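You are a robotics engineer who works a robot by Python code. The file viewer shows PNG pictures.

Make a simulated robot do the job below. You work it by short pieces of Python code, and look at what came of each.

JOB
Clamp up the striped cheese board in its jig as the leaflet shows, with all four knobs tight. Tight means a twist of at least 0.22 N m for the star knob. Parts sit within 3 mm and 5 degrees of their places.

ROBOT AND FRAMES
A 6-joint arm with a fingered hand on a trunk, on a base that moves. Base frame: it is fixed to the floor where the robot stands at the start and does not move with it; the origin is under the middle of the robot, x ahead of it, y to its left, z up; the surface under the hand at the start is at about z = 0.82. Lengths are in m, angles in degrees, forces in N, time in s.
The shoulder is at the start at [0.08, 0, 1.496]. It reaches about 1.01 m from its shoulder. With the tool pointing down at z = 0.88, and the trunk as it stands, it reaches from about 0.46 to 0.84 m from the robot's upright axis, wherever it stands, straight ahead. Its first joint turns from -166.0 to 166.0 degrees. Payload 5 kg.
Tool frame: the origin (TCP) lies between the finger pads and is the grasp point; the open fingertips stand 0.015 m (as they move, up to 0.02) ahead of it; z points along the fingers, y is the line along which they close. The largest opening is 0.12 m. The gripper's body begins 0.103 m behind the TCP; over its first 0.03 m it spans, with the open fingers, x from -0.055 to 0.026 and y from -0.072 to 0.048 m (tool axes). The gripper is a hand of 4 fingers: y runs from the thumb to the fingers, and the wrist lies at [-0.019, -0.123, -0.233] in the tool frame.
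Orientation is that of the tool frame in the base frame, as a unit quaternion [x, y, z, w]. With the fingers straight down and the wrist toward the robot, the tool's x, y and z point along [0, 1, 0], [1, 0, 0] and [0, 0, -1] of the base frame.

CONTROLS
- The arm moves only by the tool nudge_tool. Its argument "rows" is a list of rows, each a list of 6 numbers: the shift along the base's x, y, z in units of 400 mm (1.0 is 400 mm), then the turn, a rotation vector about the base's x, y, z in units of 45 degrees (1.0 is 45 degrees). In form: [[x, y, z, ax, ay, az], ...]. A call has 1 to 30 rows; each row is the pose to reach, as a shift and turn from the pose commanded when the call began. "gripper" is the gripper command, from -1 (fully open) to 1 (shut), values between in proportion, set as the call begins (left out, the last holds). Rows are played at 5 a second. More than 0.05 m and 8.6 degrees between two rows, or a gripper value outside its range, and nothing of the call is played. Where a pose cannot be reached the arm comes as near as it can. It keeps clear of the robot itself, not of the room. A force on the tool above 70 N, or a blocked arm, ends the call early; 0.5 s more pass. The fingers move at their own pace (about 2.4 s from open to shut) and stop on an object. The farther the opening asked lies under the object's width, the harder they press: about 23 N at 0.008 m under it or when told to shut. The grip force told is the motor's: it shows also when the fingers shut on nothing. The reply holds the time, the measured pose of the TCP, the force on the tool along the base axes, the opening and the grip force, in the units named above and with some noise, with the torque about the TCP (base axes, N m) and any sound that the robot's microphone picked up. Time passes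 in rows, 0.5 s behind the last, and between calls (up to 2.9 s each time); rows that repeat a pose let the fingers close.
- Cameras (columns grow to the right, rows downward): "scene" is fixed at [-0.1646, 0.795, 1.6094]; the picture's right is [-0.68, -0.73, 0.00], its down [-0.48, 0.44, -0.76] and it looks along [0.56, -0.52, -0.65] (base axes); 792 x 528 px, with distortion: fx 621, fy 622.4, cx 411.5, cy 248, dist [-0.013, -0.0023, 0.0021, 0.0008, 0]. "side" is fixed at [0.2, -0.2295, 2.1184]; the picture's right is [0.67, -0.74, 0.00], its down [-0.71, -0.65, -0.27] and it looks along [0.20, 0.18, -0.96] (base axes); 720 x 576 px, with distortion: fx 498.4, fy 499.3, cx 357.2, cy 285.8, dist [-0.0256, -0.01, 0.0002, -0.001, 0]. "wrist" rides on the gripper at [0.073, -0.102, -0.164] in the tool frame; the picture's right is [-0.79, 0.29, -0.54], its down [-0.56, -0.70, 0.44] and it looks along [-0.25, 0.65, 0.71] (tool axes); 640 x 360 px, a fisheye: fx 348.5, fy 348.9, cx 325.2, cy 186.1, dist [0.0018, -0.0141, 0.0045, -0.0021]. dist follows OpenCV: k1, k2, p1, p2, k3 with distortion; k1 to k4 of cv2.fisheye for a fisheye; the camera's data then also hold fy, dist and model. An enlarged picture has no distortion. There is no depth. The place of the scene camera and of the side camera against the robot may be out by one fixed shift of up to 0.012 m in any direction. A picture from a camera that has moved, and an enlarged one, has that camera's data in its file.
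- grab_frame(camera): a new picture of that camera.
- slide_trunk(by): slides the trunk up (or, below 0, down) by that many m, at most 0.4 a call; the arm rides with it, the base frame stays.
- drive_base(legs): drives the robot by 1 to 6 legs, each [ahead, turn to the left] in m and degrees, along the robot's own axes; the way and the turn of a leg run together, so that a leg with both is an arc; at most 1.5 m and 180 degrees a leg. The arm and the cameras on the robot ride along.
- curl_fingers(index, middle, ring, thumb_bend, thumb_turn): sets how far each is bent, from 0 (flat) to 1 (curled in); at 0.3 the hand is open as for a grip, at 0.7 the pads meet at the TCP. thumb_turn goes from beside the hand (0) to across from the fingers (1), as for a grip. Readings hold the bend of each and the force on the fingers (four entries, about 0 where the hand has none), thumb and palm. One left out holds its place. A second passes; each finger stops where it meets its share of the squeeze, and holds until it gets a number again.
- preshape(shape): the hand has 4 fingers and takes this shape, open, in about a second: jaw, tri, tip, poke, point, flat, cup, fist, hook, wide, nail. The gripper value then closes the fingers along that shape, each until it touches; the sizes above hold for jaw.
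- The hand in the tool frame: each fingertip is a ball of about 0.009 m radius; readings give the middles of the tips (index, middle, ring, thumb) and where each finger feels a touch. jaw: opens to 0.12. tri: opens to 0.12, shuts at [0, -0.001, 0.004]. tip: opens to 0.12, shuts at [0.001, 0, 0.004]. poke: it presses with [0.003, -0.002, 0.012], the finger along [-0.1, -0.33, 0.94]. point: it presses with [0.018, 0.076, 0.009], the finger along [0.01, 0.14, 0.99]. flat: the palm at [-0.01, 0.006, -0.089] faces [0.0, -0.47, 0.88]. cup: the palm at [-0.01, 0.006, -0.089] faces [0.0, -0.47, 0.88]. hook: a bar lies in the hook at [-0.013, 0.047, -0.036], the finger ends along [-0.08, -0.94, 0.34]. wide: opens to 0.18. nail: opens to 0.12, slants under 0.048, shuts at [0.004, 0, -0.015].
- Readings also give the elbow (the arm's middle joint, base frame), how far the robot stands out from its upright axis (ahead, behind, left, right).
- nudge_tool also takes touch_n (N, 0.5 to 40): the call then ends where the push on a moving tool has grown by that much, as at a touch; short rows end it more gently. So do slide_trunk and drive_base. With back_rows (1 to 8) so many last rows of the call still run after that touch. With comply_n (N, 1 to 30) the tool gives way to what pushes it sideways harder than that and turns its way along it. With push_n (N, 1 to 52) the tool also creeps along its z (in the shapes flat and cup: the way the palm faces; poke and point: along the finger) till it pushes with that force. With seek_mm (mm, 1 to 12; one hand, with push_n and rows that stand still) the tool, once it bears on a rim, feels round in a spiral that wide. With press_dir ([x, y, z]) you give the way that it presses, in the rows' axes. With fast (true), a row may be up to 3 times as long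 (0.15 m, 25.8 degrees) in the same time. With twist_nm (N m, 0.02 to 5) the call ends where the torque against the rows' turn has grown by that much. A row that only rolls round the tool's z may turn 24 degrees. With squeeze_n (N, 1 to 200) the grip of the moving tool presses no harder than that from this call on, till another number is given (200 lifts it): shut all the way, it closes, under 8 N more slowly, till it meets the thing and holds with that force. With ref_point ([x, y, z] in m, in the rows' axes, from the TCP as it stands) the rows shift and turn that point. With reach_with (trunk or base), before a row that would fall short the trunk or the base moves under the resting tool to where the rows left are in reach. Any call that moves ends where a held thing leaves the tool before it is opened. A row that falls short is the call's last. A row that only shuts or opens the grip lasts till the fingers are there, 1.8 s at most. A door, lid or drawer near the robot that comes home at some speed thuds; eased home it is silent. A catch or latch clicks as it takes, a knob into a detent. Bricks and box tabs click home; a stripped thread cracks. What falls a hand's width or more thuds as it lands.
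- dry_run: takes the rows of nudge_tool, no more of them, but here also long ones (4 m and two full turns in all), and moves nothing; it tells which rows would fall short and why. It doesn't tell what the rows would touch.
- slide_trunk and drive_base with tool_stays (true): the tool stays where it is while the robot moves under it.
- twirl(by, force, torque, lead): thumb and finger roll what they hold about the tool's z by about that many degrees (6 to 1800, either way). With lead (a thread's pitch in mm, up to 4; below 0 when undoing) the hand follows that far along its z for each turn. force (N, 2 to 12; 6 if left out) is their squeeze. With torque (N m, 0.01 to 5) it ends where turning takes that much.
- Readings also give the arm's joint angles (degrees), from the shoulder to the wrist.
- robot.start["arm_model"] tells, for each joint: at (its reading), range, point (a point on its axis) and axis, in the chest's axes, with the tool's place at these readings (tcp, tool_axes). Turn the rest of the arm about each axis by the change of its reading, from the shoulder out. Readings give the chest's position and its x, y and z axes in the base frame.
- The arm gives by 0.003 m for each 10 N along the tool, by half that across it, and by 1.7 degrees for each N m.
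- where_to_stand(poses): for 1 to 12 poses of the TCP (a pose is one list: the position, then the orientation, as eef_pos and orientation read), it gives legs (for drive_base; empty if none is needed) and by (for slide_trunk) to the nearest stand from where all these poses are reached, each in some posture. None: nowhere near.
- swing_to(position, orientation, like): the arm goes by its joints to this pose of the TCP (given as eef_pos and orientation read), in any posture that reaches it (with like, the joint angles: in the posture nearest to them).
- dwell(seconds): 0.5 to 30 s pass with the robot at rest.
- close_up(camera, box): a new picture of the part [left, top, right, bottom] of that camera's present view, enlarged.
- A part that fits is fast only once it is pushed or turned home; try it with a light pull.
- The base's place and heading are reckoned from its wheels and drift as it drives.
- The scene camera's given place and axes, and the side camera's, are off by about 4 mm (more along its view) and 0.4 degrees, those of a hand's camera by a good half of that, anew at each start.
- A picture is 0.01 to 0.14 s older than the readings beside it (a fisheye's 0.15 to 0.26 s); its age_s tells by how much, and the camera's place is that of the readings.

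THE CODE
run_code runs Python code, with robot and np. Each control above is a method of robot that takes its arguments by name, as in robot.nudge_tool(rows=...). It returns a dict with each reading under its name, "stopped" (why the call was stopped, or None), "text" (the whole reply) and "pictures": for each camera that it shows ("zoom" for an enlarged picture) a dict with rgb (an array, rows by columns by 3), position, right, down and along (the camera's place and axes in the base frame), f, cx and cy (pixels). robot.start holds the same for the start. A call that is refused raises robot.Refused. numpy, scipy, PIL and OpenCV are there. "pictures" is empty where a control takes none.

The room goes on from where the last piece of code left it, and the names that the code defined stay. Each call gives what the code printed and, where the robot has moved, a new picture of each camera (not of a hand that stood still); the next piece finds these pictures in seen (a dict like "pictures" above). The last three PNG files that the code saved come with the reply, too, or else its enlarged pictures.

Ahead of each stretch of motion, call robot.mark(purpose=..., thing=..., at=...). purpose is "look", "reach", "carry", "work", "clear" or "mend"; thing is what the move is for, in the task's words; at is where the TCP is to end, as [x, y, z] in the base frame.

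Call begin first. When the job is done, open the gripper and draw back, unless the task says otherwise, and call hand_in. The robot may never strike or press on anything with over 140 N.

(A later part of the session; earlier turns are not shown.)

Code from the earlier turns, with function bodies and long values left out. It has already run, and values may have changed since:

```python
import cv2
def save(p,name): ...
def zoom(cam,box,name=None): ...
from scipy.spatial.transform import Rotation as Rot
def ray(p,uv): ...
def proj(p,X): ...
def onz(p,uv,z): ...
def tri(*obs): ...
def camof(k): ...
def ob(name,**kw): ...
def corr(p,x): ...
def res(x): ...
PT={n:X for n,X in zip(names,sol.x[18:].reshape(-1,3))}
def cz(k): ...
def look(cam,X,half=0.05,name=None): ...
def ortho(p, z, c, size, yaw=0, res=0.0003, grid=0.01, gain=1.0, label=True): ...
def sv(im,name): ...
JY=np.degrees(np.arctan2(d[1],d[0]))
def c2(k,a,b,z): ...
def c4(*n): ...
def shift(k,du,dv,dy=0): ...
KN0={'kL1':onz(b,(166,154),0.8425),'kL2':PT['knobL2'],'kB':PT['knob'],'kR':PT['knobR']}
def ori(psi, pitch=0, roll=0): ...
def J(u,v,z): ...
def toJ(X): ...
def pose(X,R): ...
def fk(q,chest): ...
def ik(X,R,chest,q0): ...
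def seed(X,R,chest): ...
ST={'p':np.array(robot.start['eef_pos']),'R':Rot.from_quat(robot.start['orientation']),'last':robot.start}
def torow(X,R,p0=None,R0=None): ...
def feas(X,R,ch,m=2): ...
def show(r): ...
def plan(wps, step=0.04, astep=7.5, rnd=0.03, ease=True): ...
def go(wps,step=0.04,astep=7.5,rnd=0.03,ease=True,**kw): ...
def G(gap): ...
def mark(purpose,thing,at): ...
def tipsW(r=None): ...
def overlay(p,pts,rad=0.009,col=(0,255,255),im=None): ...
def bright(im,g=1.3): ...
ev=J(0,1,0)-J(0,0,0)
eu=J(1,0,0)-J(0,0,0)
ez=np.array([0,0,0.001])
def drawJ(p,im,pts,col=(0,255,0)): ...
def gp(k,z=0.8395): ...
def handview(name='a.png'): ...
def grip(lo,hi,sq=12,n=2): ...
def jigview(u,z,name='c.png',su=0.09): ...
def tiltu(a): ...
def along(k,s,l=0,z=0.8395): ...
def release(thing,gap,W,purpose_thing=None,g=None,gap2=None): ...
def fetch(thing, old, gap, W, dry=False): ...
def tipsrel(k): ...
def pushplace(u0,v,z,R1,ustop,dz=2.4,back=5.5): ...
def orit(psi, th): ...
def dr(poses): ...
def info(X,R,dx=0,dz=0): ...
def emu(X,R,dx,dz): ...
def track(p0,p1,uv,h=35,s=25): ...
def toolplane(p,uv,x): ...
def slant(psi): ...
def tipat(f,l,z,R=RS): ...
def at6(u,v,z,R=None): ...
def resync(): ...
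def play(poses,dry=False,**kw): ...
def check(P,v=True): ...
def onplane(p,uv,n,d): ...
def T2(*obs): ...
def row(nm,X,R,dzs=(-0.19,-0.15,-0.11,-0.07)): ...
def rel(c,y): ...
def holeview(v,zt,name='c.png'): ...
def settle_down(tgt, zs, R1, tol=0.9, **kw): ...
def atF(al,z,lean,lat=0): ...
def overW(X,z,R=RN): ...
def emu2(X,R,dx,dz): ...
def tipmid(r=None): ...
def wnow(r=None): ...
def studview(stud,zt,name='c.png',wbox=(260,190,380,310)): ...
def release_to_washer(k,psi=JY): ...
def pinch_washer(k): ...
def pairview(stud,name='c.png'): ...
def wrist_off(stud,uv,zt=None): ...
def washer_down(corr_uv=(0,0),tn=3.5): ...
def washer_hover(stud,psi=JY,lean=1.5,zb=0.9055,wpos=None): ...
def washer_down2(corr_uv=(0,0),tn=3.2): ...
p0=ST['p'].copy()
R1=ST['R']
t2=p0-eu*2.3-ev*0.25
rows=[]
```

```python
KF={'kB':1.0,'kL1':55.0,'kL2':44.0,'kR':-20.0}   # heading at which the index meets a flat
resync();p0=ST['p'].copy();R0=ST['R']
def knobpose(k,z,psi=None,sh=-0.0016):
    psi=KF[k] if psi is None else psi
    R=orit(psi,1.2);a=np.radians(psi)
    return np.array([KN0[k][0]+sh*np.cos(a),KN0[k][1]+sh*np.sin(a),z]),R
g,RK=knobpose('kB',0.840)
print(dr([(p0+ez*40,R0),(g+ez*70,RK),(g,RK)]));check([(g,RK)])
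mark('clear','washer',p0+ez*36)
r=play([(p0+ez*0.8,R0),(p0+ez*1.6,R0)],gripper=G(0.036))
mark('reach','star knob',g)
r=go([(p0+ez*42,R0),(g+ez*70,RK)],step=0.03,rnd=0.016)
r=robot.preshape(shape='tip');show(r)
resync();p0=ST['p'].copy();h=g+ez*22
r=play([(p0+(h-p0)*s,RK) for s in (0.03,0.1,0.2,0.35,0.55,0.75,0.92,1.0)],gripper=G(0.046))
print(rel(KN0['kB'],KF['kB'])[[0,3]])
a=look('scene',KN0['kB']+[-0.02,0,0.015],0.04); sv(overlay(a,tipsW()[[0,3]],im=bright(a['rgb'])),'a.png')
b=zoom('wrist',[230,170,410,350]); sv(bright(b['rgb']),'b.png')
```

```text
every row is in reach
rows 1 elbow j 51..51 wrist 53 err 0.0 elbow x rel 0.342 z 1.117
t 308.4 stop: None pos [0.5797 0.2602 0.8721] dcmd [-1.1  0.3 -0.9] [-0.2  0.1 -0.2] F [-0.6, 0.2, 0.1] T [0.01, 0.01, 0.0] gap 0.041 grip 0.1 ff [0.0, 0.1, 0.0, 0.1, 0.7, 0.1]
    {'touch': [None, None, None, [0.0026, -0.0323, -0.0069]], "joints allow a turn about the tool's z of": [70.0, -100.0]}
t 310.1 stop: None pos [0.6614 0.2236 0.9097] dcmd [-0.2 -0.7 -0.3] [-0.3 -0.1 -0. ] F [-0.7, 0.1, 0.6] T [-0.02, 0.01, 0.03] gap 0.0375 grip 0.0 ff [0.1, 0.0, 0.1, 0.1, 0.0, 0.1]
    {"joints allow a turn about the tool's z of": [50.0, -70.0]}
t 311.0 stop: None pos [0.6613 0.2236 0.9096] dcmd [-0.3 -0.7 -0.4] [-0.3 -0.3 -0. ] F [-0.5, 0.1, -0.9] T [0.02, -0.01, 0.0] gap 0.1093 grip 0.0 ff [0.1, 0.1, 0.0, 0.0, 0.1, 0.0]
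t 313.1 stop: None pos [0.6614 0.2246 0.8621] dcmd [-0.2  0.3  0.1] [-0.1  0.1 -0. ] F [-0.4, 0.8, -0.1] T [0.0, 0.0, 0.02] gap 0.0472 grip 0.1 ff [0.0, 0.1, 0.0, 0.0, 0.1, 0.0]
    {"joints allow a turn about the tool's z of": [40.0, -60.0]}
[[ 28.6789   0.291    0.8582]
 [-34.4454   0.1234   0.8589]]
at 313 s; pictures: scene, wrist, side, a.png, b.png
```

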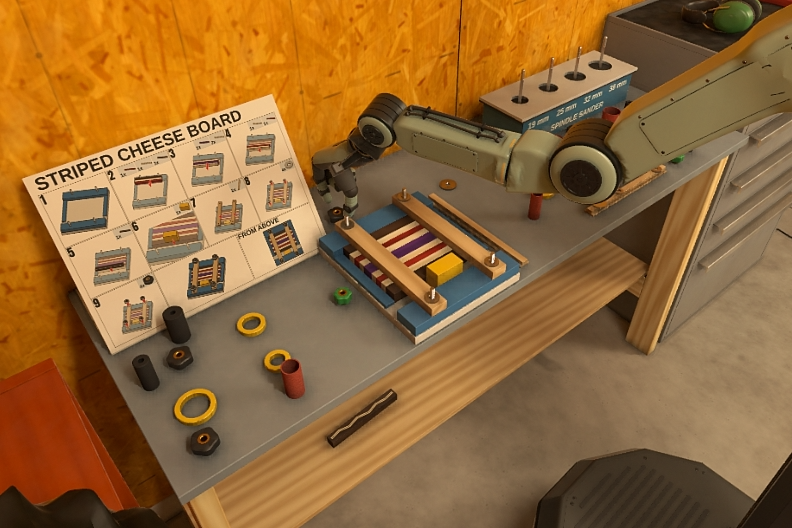

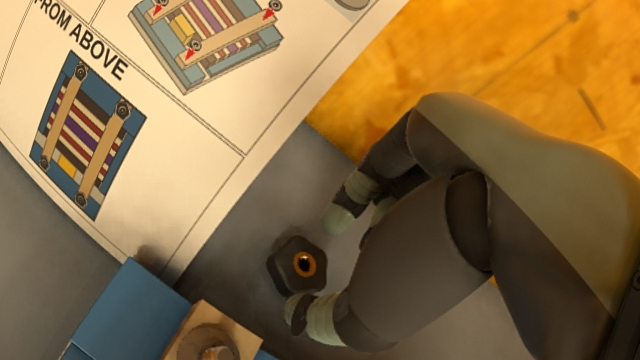

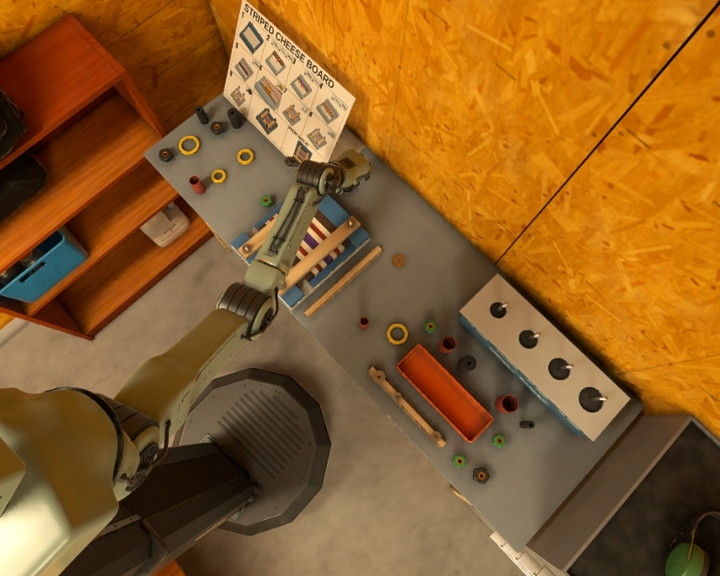

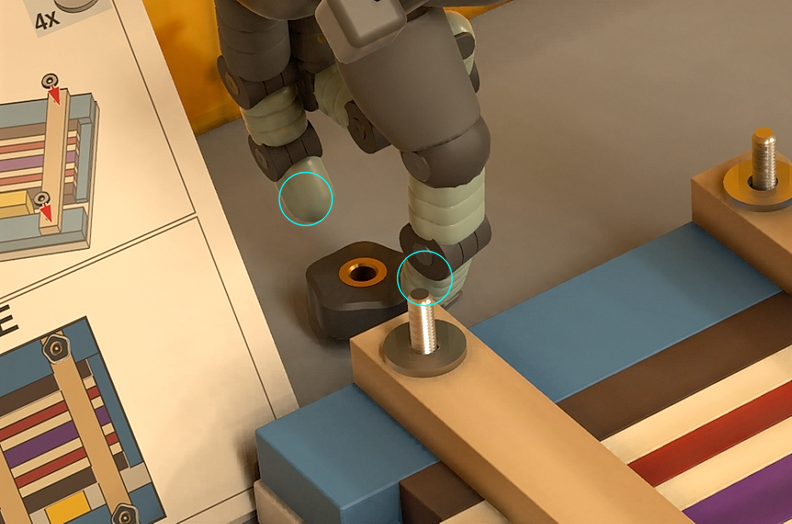

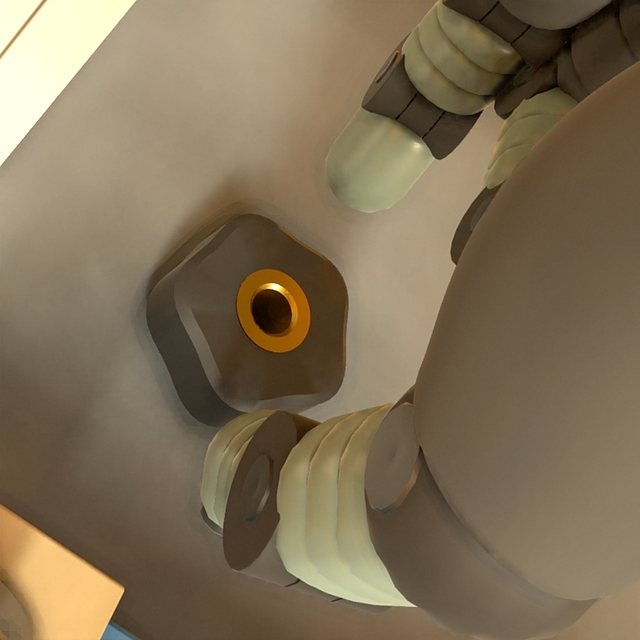

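```python
def knob_grip(k,shift=(0,0),sq=9):
    resync();p0=ST['p'].copy();R1=orit(KF[k],1.2)
    a=np.radians(KF[k]);fa_=np.array([np.cos(a),np.sin(a),0]);fl_=np.array([-np.sin(a),np.cos(a),0])
    dz=tipmid()[2]-0.8347
    g=p0+fa_*shift[0]/1000+fl_*shift[1]/1000-[0,0,dz]
    D=dz*1000
    r=play([(g+ez*d,R1) for d in (D-3,D-8,D-13,max(D-18,3.5),1.5,0)],touch_n=3)
    print(rel(KN0[k],KF[k])[[0,3]])
    if r['stopped'] and tipmid()[2]>0.8365: return False
    resync()
    ok=grip(0.028,0.042,sq=sq)
    print(rel(KN0[k],KF[k])[[0,3]])
    o=ortho(look('scene',KN0[k],0.03),0.8425,KN0[k],(0.06,0.06),KF[k],res=0.06/640,gain=1.5,grid=0.005)
    b=zoom('wrist',[265,185,385,305]);ST['wb0']=b
    sv(np.hstack([o[:640],bright(b['rgb'])[:o.shape[0]]]),'b.png');return ok
ok=knob_grip('kB',(0.8,-0.2))
```

```text
t 314.8 stop: None pos [0.6629 0.2249 0.836 ] dcmd [ 0.7  0.5 -2.3] [-0.1  0.1 -0. ] F [0.3, -0.3, 0.7] T [-0.01, 0.0, -0.01] gap 0.0472 grip 0.0 ff [0.0, 0.0, 0.0, 0.1, 0.1, 0.0]
    {"joints allow a turn about the tool's z of": [40.0, -50.0]}
[[ 31.8966   0.6629   0.8314]
 [-32.9404   0.3972   0.8328]]
t 316.5 stop: None pos [0.6625 0.2249 0.8359] dcmd [-0.4  0.  -0.1] [0. 0. 0.] F [-0.2, 0.7, 0.7] T [-0.01, 0.02, 0.01] gap 0.032 grip 9.1 ff [7.6, 0.0, 0.1, 0.0, 7.7, 0.1]
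    {'mean force': [-0.06, 0.1, 0.24], 'touch': [[0.0012, 0.0178, 0.0047], None, None, [-0.0008, -0.0188, 0.0044]], "joints allow a turn about the tool's z of": [40.0, -50.0]}
[[ 24.7056   1.6724   0.8308]
 [-26.936    0.3007   0.8325]]
at 317 s; pictures: scene, wrist, side, b.png
```

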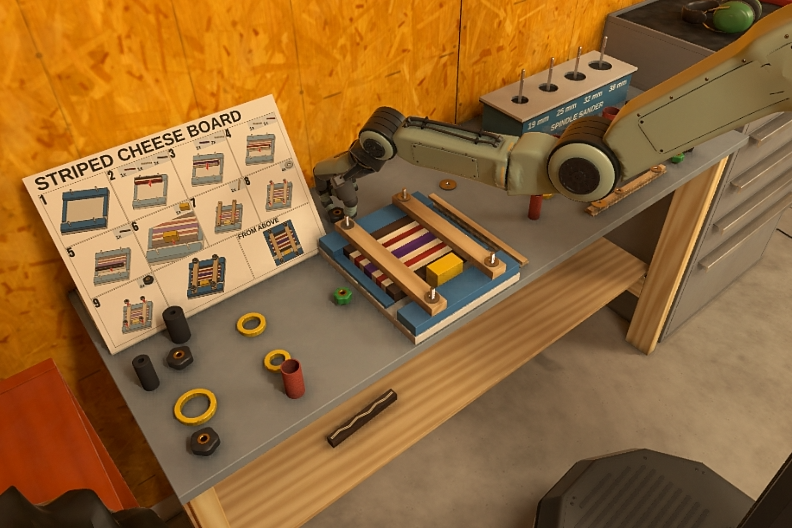

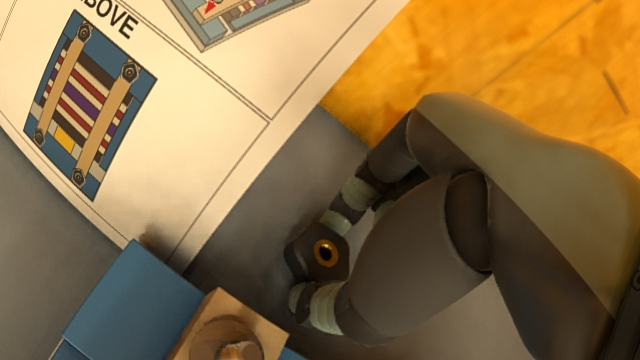

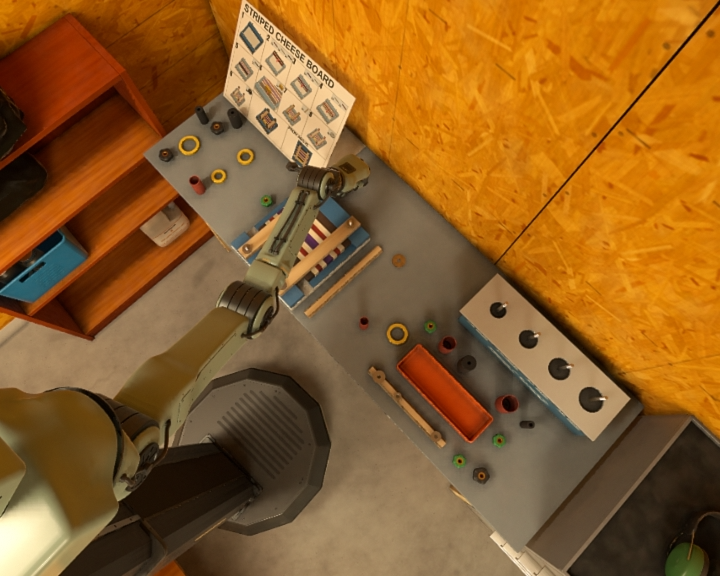

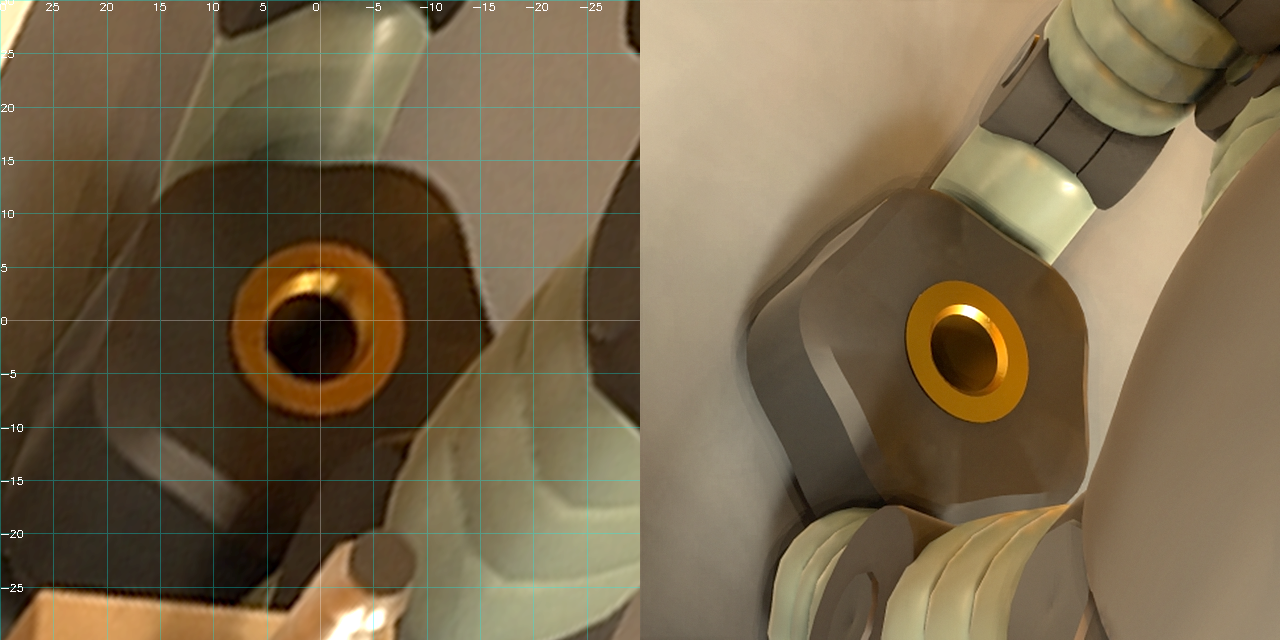

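```python
def knob_record(k,off=(0,0)):
    resync();a=np.radians(KF[k]);fa_=np.array([np.cos(a),np.sin(a),0]);fl_=np.array([-np.sin(a),np.cos(a),0])
    top=KN0[k]+fa_*off[0]/1000+fl_*off[1]/1000;top[2]=0.8425
    ST['kt']=ST['R'].inv().apply(top-ST['p']);ST['kb']=ST['R'].inv().apply(top-ez*22-ST['p']);print('knob top/bottom in tool',ST['kt']*1000,ST['kb']*1000)
def know(w='kb',r=None):
    r=r or ST['last'];return np.array(r['eef_pos'])+Rot.from_quat(r['orientation']).apply(ST[w])
def knobview(stud,name='c.png'):
    S=PT[stud];zt=know('kt')[2]
    b=zoom('wrist',[265,185,385,305]);im=bright(b['rgb']).copy();ST['wb']=b
    for z,col in ((0.8995,(0,255,255)),(0.880,(255,0,255)),(zt,(0,255,0))):
        uv=proj(b,np.array([S[0],S[1],z]))[0];cv2.drawMarker(im,(int(round(uv[0])),int(round(uv[1]))),col,0,10,1)
    o=ortho(look('scene',[S[0],S[1],zt-0.01],0.04),zt,S,(0.08,0.08),JY,res=0.08/640,gain=1.5,grid=0.005)
    sv(np.hstack([o[:640],im[:o.shape[0]]]),name)
    print('by readings: bottom',(toJ(know())-toJ(S)).round(1),know()[2].round(4),'top',(toJ(know('kt'))-toJ(S)).round(1),zt.round(4))
knob_record('kB',(-0.8,0.1))
p0=ST['p'].copy();R0=ST['R'];R1=orit(KF['kB'],1.0);S=PT['studFL']
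h=np.array([S[0],S[1],0.9055])-R1.apply(ST['kb'])
mark('carry','star knob',h-ez*8)
top=h[2]+0.010
P=[(p0+ez*5,R0)];ST['p']=p0+ez*5
P+=plan([(np.array([p0[0],p0[1],top]),R0),(np.array([h[0],h[1],top]),R1),(h+ez*3,R1)],step=0.035,rnd=0.02)+[(h,R1)];ST['p']=p0
check(P);r=play(P)
knobview('studFL')
a=look('scene',S+ez*8,0.02); sv(bright(a['rgb']),'a.png')
```

```text
knob top/bottom in tool [-0.5035  0.015  -6.6001] [-0.4689 -0.3891 15.3962]
rows 9 elbow j 51..82 wrist 75 err 0.0 elbow x rel 0.280 z 1.075
t 318.7 stop: None pos [0.5796 0.2607 0.9213] dcmd [-0.4 -1.   0.4] [ 0.4 -0.1 -0. ] F [0.1, 0.2, -0.1] T [0.03, 0.06, -0.03] gap 0.0318 grip 8.9 ff [7.6, 0.1, 0.1, 0.0, 7.6, 0.2]
    {'touch': [[0.0007, 0.0177, 0.0046], None, None, [-0.0006, -0.0186, 0.004]], "joints allow a turn about the tool's z of": [80.0, -110.0]}
by readings: bottom [-0.3 -0.9] 0.9059 top [-0.3 -1.1] 0.9279
at 319 s; pictures: scene, wrist, side, c.png, a.png
```

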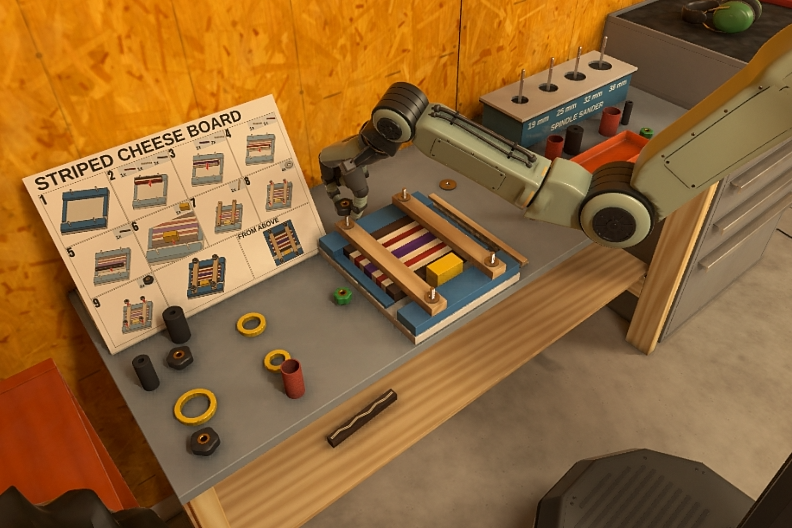

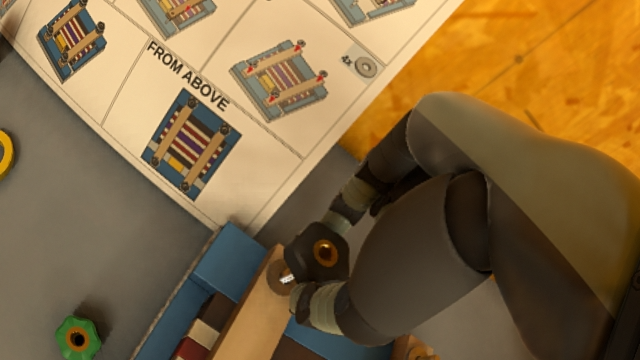

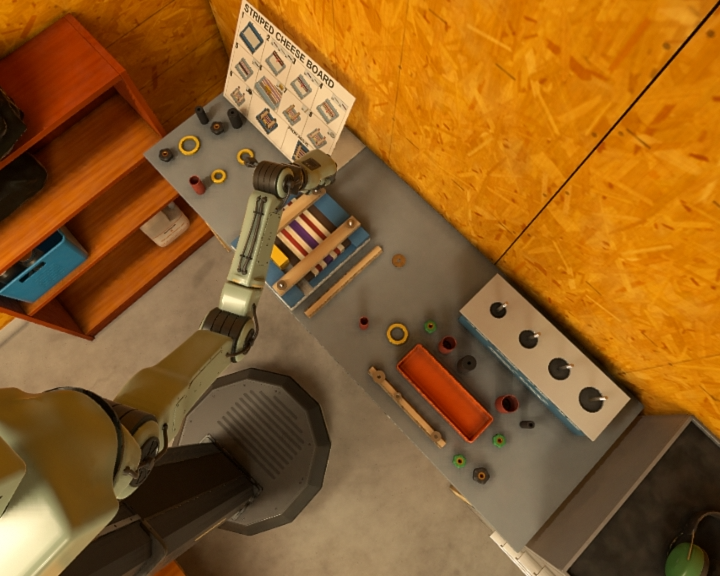

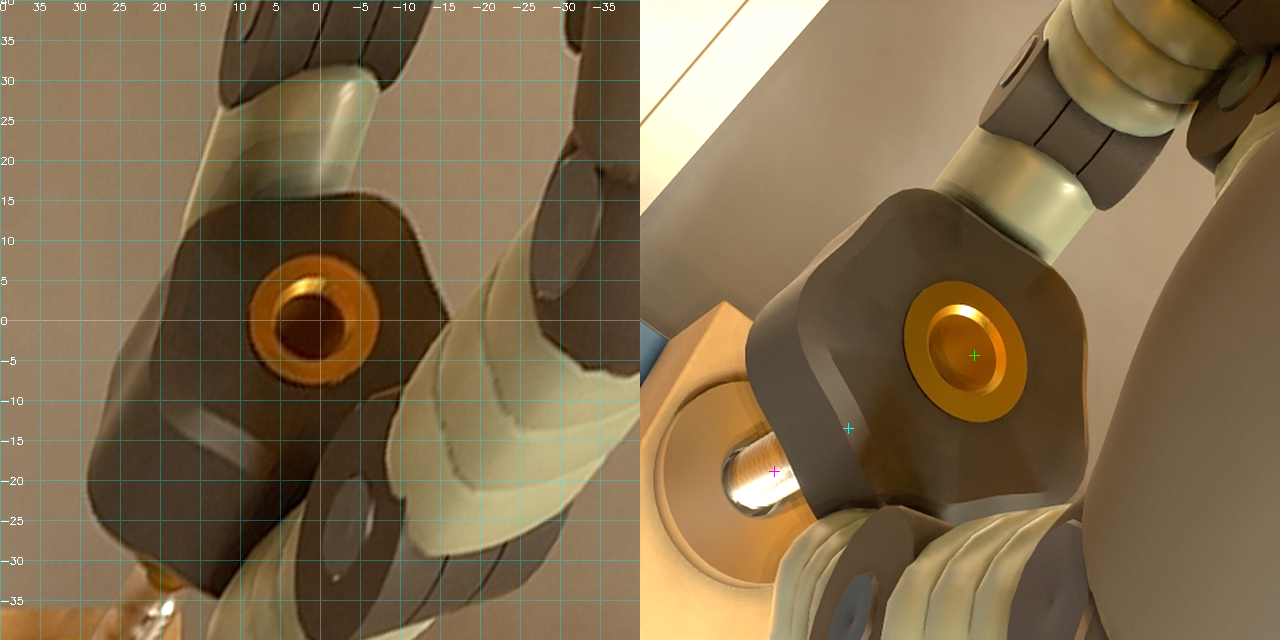

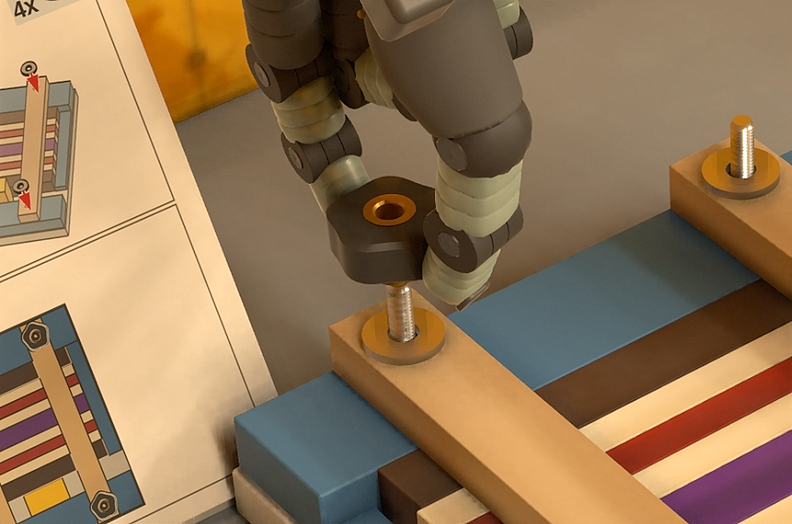

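```python
resync();p0=ST['p'].copy();R1=orit(KF['kB'],0.7)
t2=p0-eu*0.3+ev*0.1
r=play([(t2-ez*d,R1) for d in (2,4,5.5,7,8.5,10,11.5,13,14.5,16,18,20,22)],touch_n=3)
knobview('studFL')
a=look('scene',S+ez*8,0.02); sv(bright(a['rgb']),'a.png')
```

```text
t 322.1 stop: stopped in row 13: the force on the tool changed by as much as was asked; the commanded pose now lies on the row's line, as far along as the tool got pos [0.5789 0.2592 0.9015] dcmd [0. 0. 0.] [-0.  -0.1 -0. ] F [0.4, -0.3, 1.5] T [0.03, -0.05, 0.0] gap 0.0316 grip 8.9 ff [8.0, 0.0, 0.1, 0.1, 7.7, 0.1]
    {'touch': [[0.0012, 0.0196, 0.0054], None, None, [-0.0001, -0.0191, 0.0038]], "joints allow a turn about the tool's z of": [80.0, -100.0], 'stopped in row 13': "the force on the tool changed by as much as was asked; the commanded pose now lies on the row's line, as far along as the tool got"}
by readings: bottom [-0.9 -2.6] 0.8861 top [-0.8 -2.6] 0.9081
at 322 s; pictures: scene, wrist, side, c.png, a.png
```

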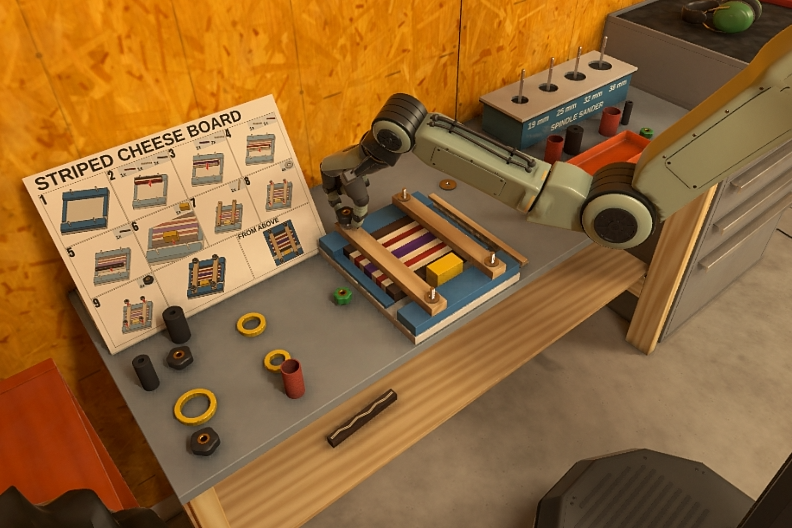

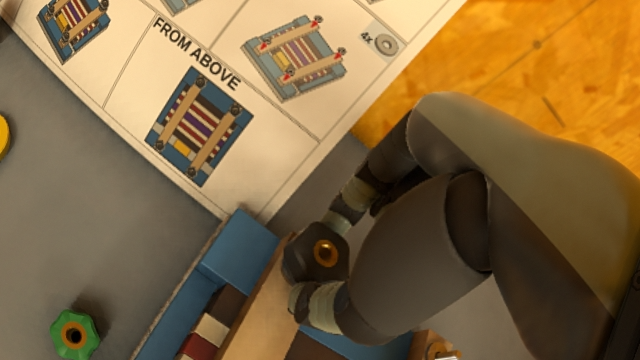

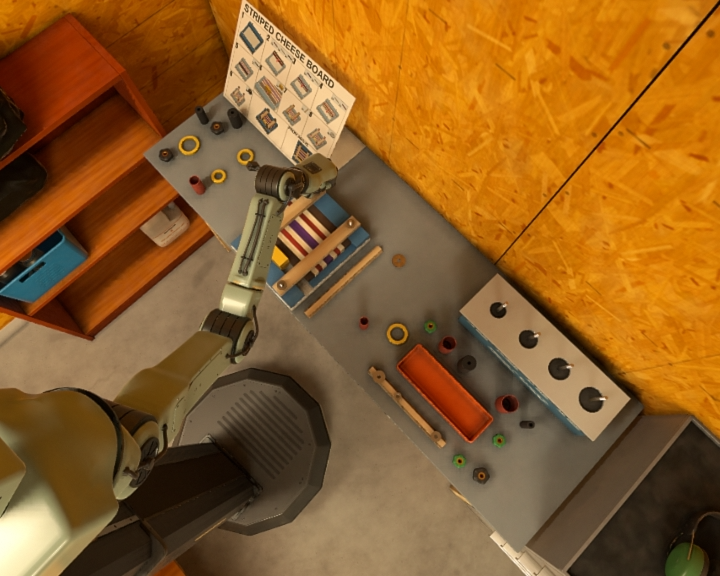

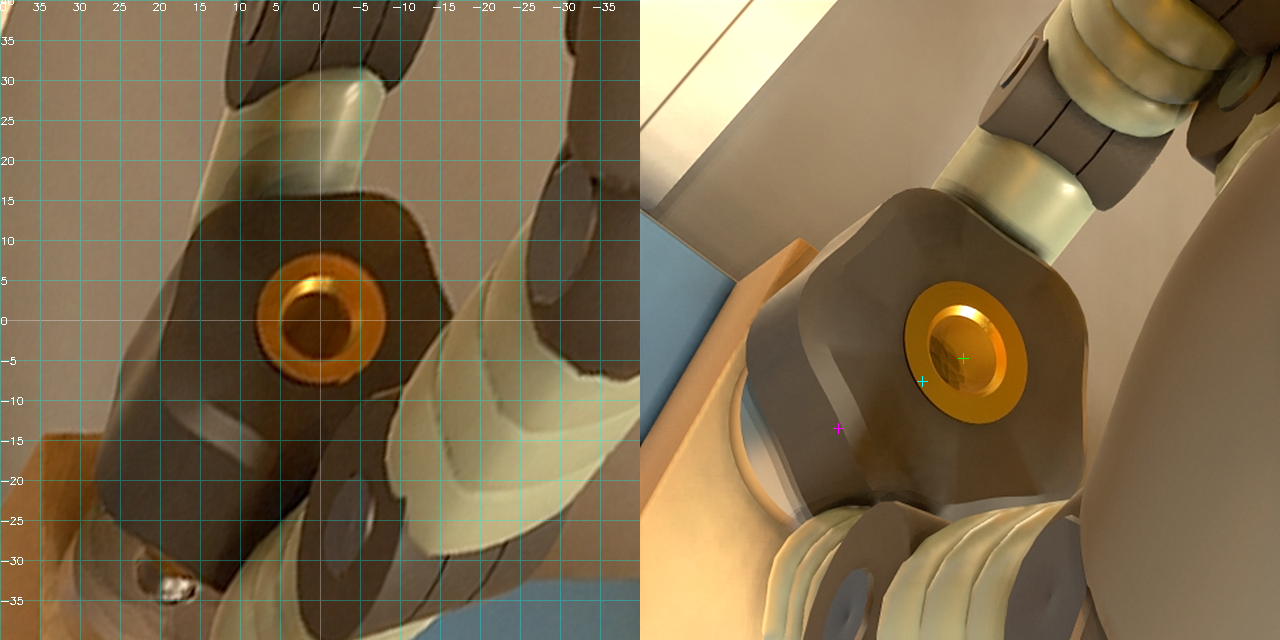

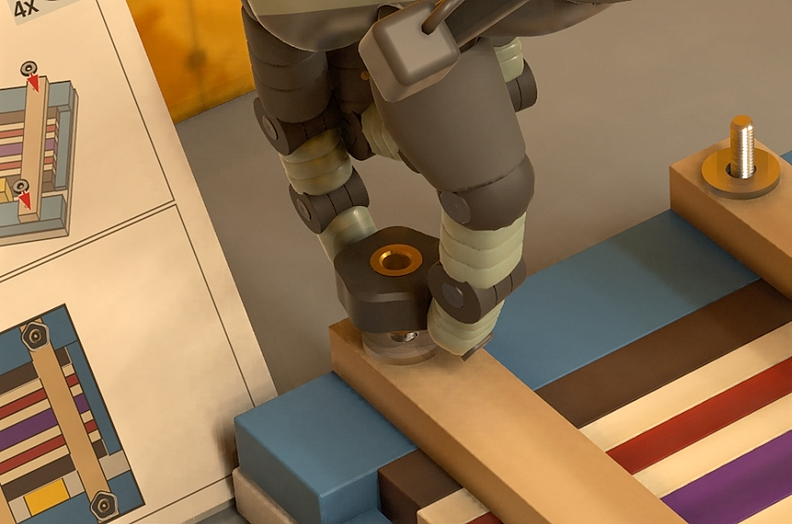

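```python
def knobtop(stud,name='c.png'):
    # top of the brass insert from the scene camera, taking it to lie on the stud's axis
    S=PT[stud];out=[]
    for cam in ('scene','side'):
        p=look(cam,[S[0],S[1],0.903],0.03);rgb=p['rgb'].astype(float)
        zt=0.903
        o=ortho(p,zt,S,(0.05,0.05),JY,res=0.0001,gain=1.3,grid=0.005);out.append(o)
    b=zoom('wrist',[265,185,385,305]);out.append(cv2.resize(bright(b['rgb']),(out[0].shape[0],)*2,interpolation=cv2.INTER_AREA))
    sv(np.hstack(out),name)
knobtop('studFL','a.png')
mark('work','star knob',ST['p']-ez*6)
r=robot.twirl(by=360,lead=1.0,force=6,torque=0.12);show(r);print(r['text'][:400]);resync()
print(np.array(r['fingertips'])[[0,3]]*1000)
knobtop('studFL')
```

```text
t 342.6 stop: None pos [0.5788 0.2623 0.9005] dcmd [-0.1  3.1 -1. ] [-0.1 -0.  -0. ] F [0.5, -0.1, -0.1] T [0.0, 0.02, -0.02] gap 0.0376 grip 0.1 ff [0.0, 0.0, 0.0, 0.1, 0.0, 0.0]
    {'fingers rolled': 360.0, 'strokes': 10}
time: 342.6
eef_pos: [0.5788, 0.2623, 0.9005]
orientation: [0.701, 0.713, 0.004, 0.005]
contact_force: [0.5, -0.1, -0.1]
wrist_torque: [0.0, 0.02, -0.02]
finger_gap: 0.0376
grasp_force: 0.1
shape: tip
bend: [0.57, 0.96, 0.97, 0.61, 1.0]
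finger forces: [0.0, 0.0, 0.0, 0.1, 0.0, 0.0]
fingertips: [[0.0094, 0.0278, 0.0045], [-0.0112, -0.0031, -0.059], [-0.0337, -0.0072, -0.0695], [-0.0101, -0.0277, 0.
[[  9.4  27.8   4.5]
 [-10.1 -27.7   3.8]]
at 343 s; pictures: scene, wrist, side, a.png, c.png
```

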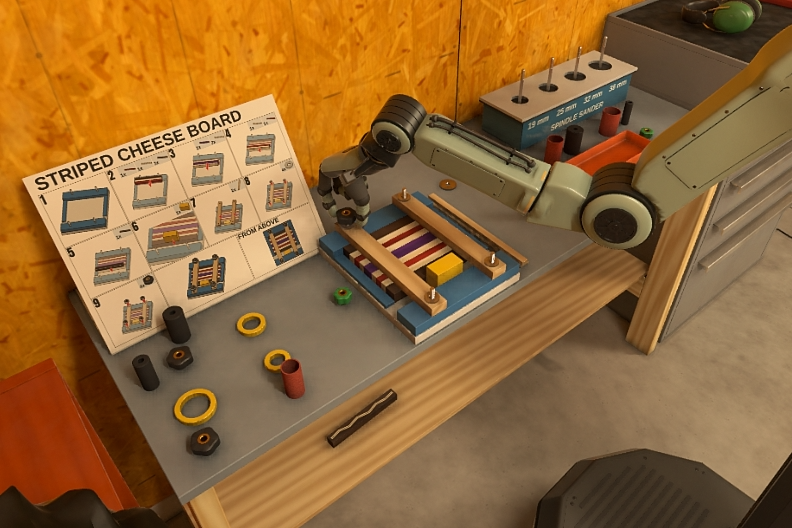

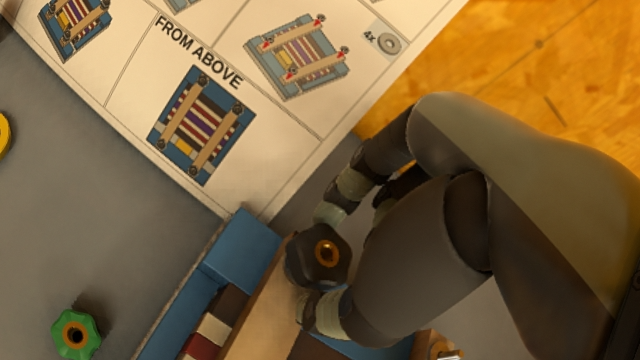

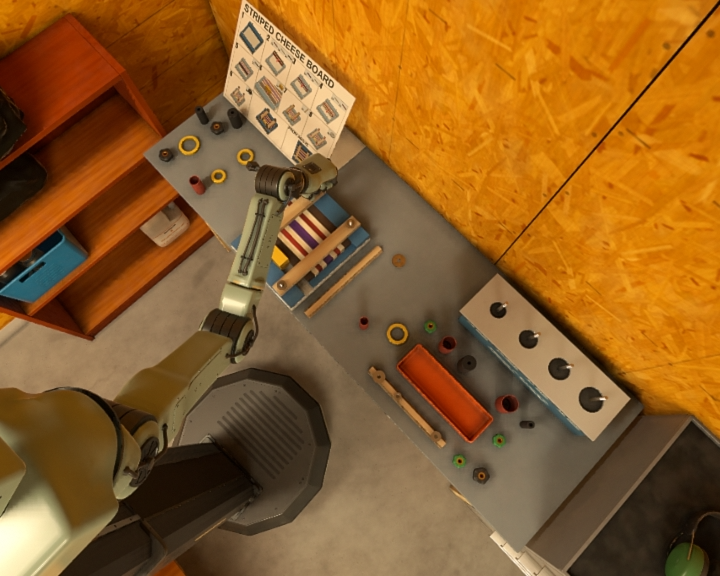

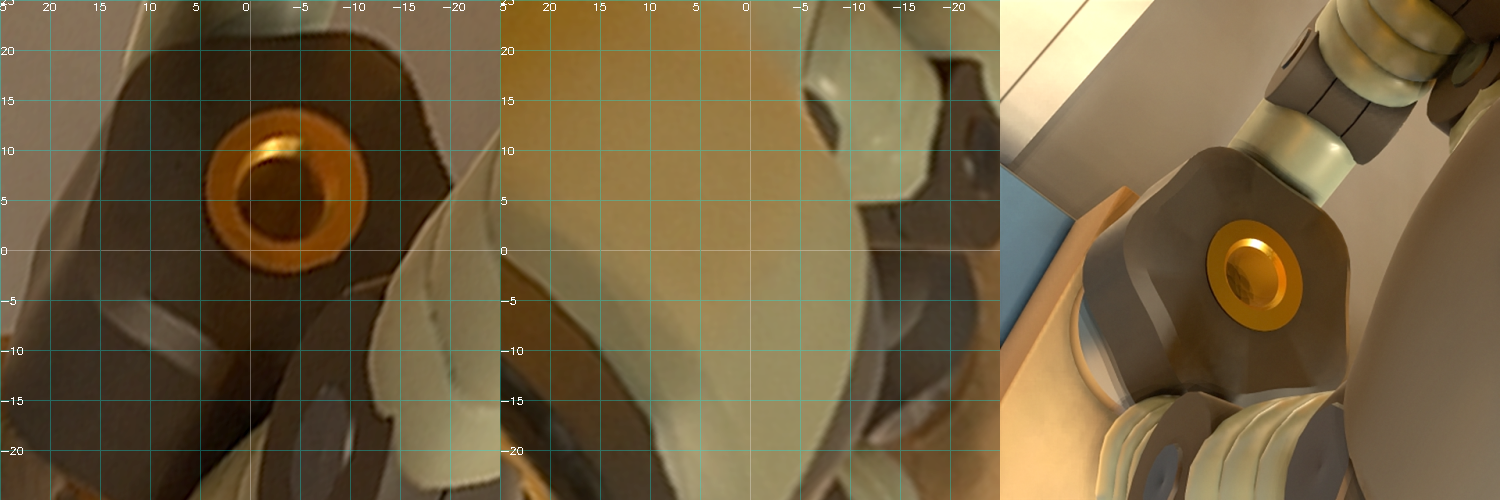

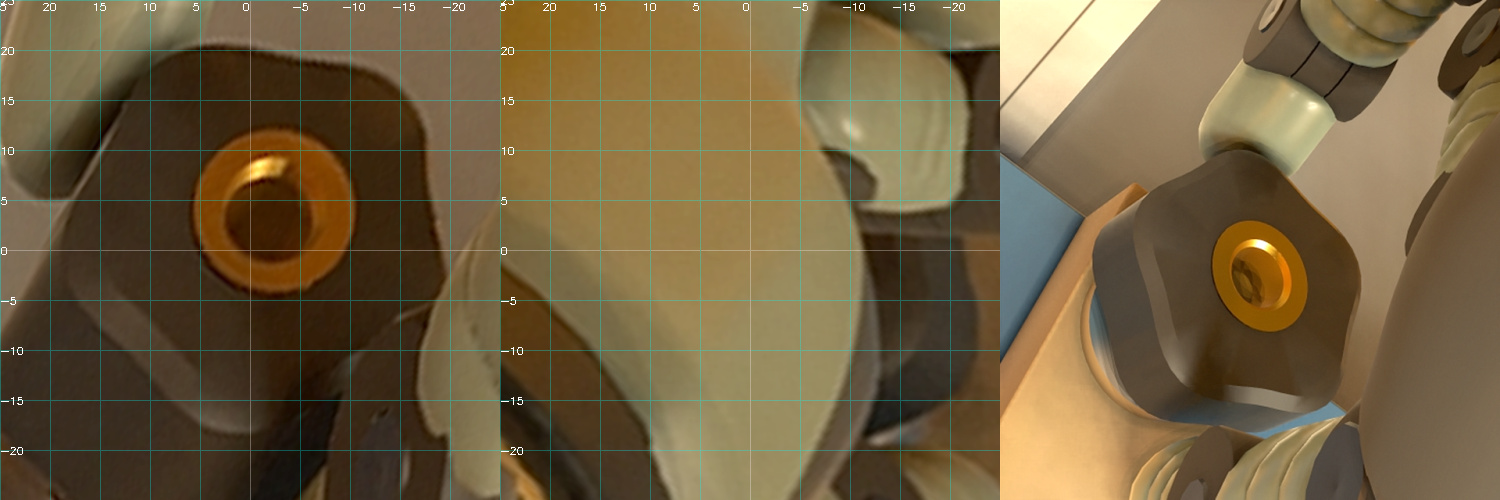

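```python
mark('work','star knob',ST['p']-ez*4.5)
r=robot.twirl(by=1080,lead=1.7,force=6,torque=0.32);show(r);resync()
print(r['text'][-500:])
print(np.array(r['fingertips'])[[0,3]]*1000)
knobtop('studFL')
a=look('scene',S,0.02); sv(bright(a['rgb']),'a.png')
```

```text
t 418.3 stop: None pos [0.5627 0.2473 0.8957] dcmd [-16.1 -15.   -4.8] [  0.6  -0.4 -59.4] F [-0.9, 0.2, 0.8] T [0.0, 0.0, 0.02] gap 0.0435 grip 0.0 ff [0.1, 0.0, 0.1, 0.0, 0.0, 0.0]
    {'mean force': [-0.76, -0.15, -0.11], 'fingers rolled': 930.0, 'strokes': 22}
ips: [[0.0003, 0.0304, 0.0053], [-0.0111, -0.0043, -0.0561], [-0.0324, -0.0087, -0.0649], [0.0005, -0.0338, 0.0043]]
joint angles: [-33.2, 39.0, 0.0, 57.6, -38.0, -95.7, 87.7]
elbow: [0.1909, 0.1565, 1.1269]
trunk travel left (down, up): [-0.697, 0.143]
robot x, y, heading: [-0.1301, -0.0004, -0.1]
stands out: [0.737, 0.296, 0.411, 0.338]
chest position: [-0.1277, -0.0003, 1.4185]
chest axes: [[1.0, -0.001, -0.0001], [0.001, 1.0, -0.0001], [0.0001, 0.0001, 1.0]]
fingers rolled: 930.0
strokes: 22
[[  0.3  30.4   5.3]
 [  0.5 -33.8   4.3]]
at 418 s; pictures: scene, wrist, side, c.png, a.png
```

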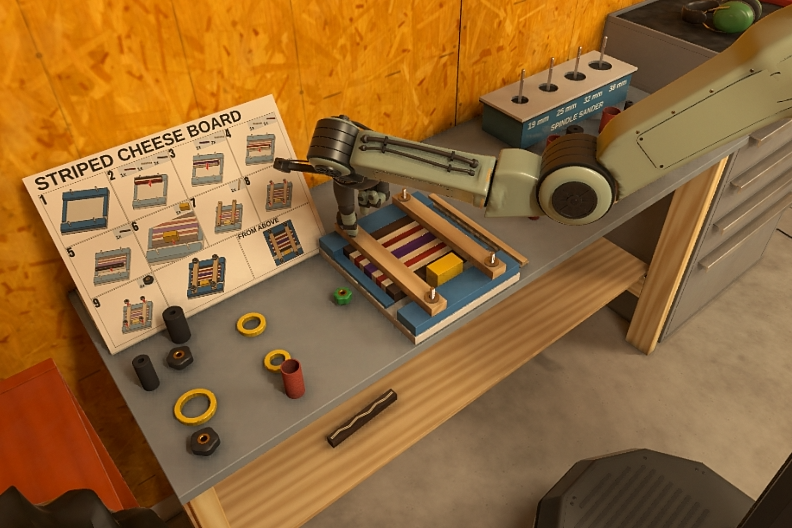

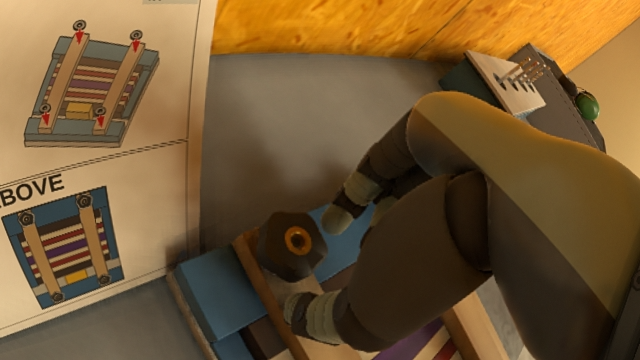

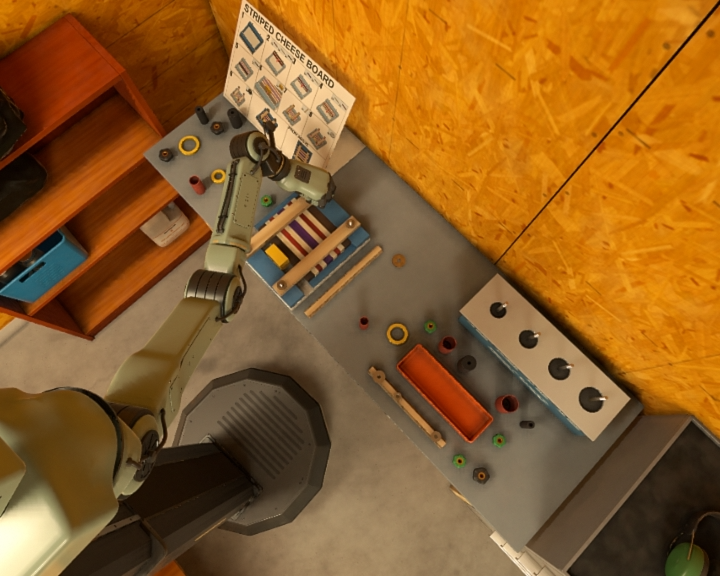

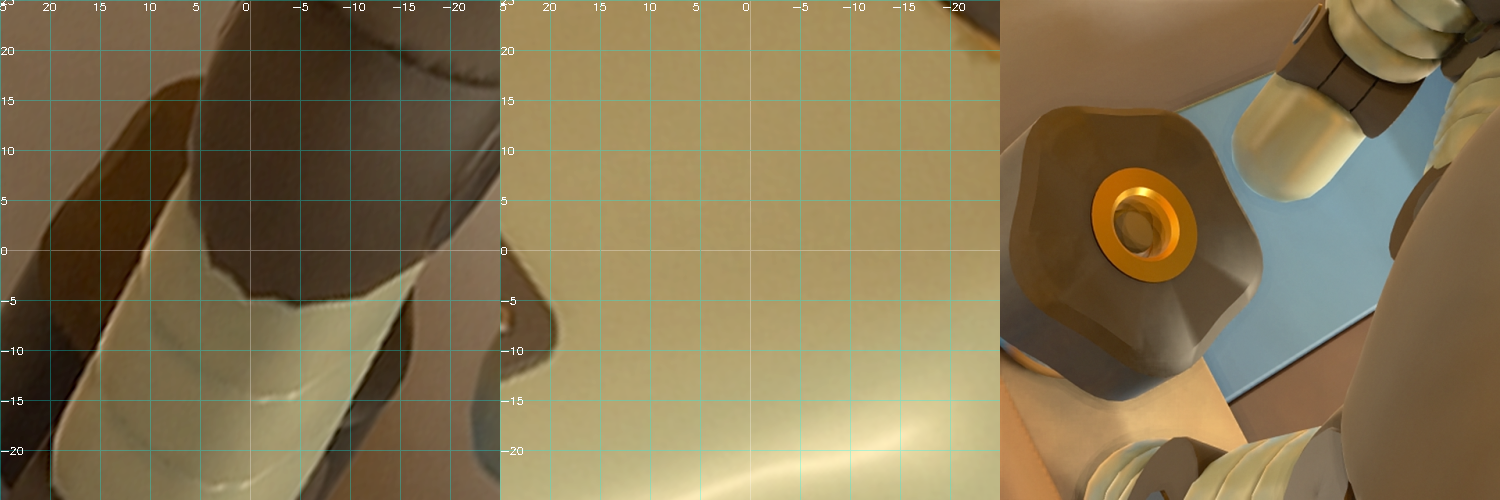

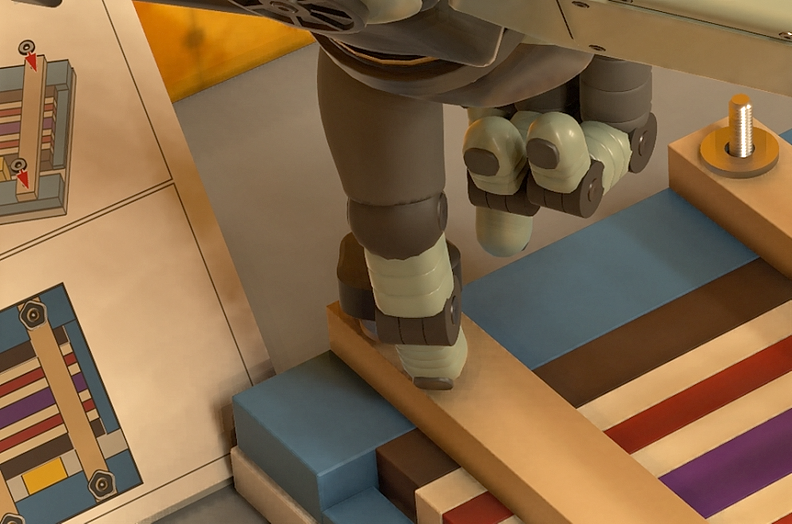

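```python
print(r['text'])
print(toJ(tipsW()[[0,3]])-toJ(S),tipsW()[[0,3],2])
b=zoom('wrist',[250,195,350,295]);sv(bright(b['rgb']),'b.png')
ims=[]
for k in ('studFR','studNR','studNL'):
    ims.append(np.vstack([ortho(look(cam,PT[k],0.03),0.8995,PT[k],(0.04,0.04),JY,res=0.0001,gain=1.1,grid=0.005) for cam in('side','scene')]))
sv(np.hstack(ims),'c.png')
```

```text
time: 418.3
eef_pos: [0.5627, 0.2473, 0.8957]
orientation: [0.962, 0.272, 0.007, 0.005]
contact_force: [-0.9, 0.2, 0.8]
mean force: [-0.76, -0.15, -0.11]
wrist_torque: [0.0, 0.0, 0.02]
finger_gap: 0.0435
grasp_force: 0.0
shape: tip
bend: [0.55, 0.93, 0.95, 0.55, 1.0]
finger forces: [0.1, 0.0, 0.1, 0.0, 0.0, 0.0]
fingertips: [[0.0003, 0.0304, 0.0053], [-0.0111, -0.0043, -0.0561], [-0.0324, -0.0087, -0.0649], [0.0005, -0.0338, 0.0043]]
joint angles: [-33.2, 39.0, 0.0, 57.6, -38.0, -95.7, 87.7]
elbow: [0.1909, 0.1565, 1.1269]
trunk travel left (down, up): [-0.697, 0.143]
robot x, y, heading: [-0.1301, -0.0004, -0.1]
stands out: [0.737, 0.296, 0.411, 0.338]
chest position: [-0.1277, -0.0003, 1.4185]
chest axes: [[1.0, -0.001, -0.0001], [0.001, 1.0, -0.0001], [0.0001, 0.0001, 1.0]]
fingers rolled: 930.0
strokes: 22
[[  1.9647 -39.6384]
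 [-35.346   12.6165]] [0.8908 0.891 ]
at 418 s; pictures: b.png, c.png
```

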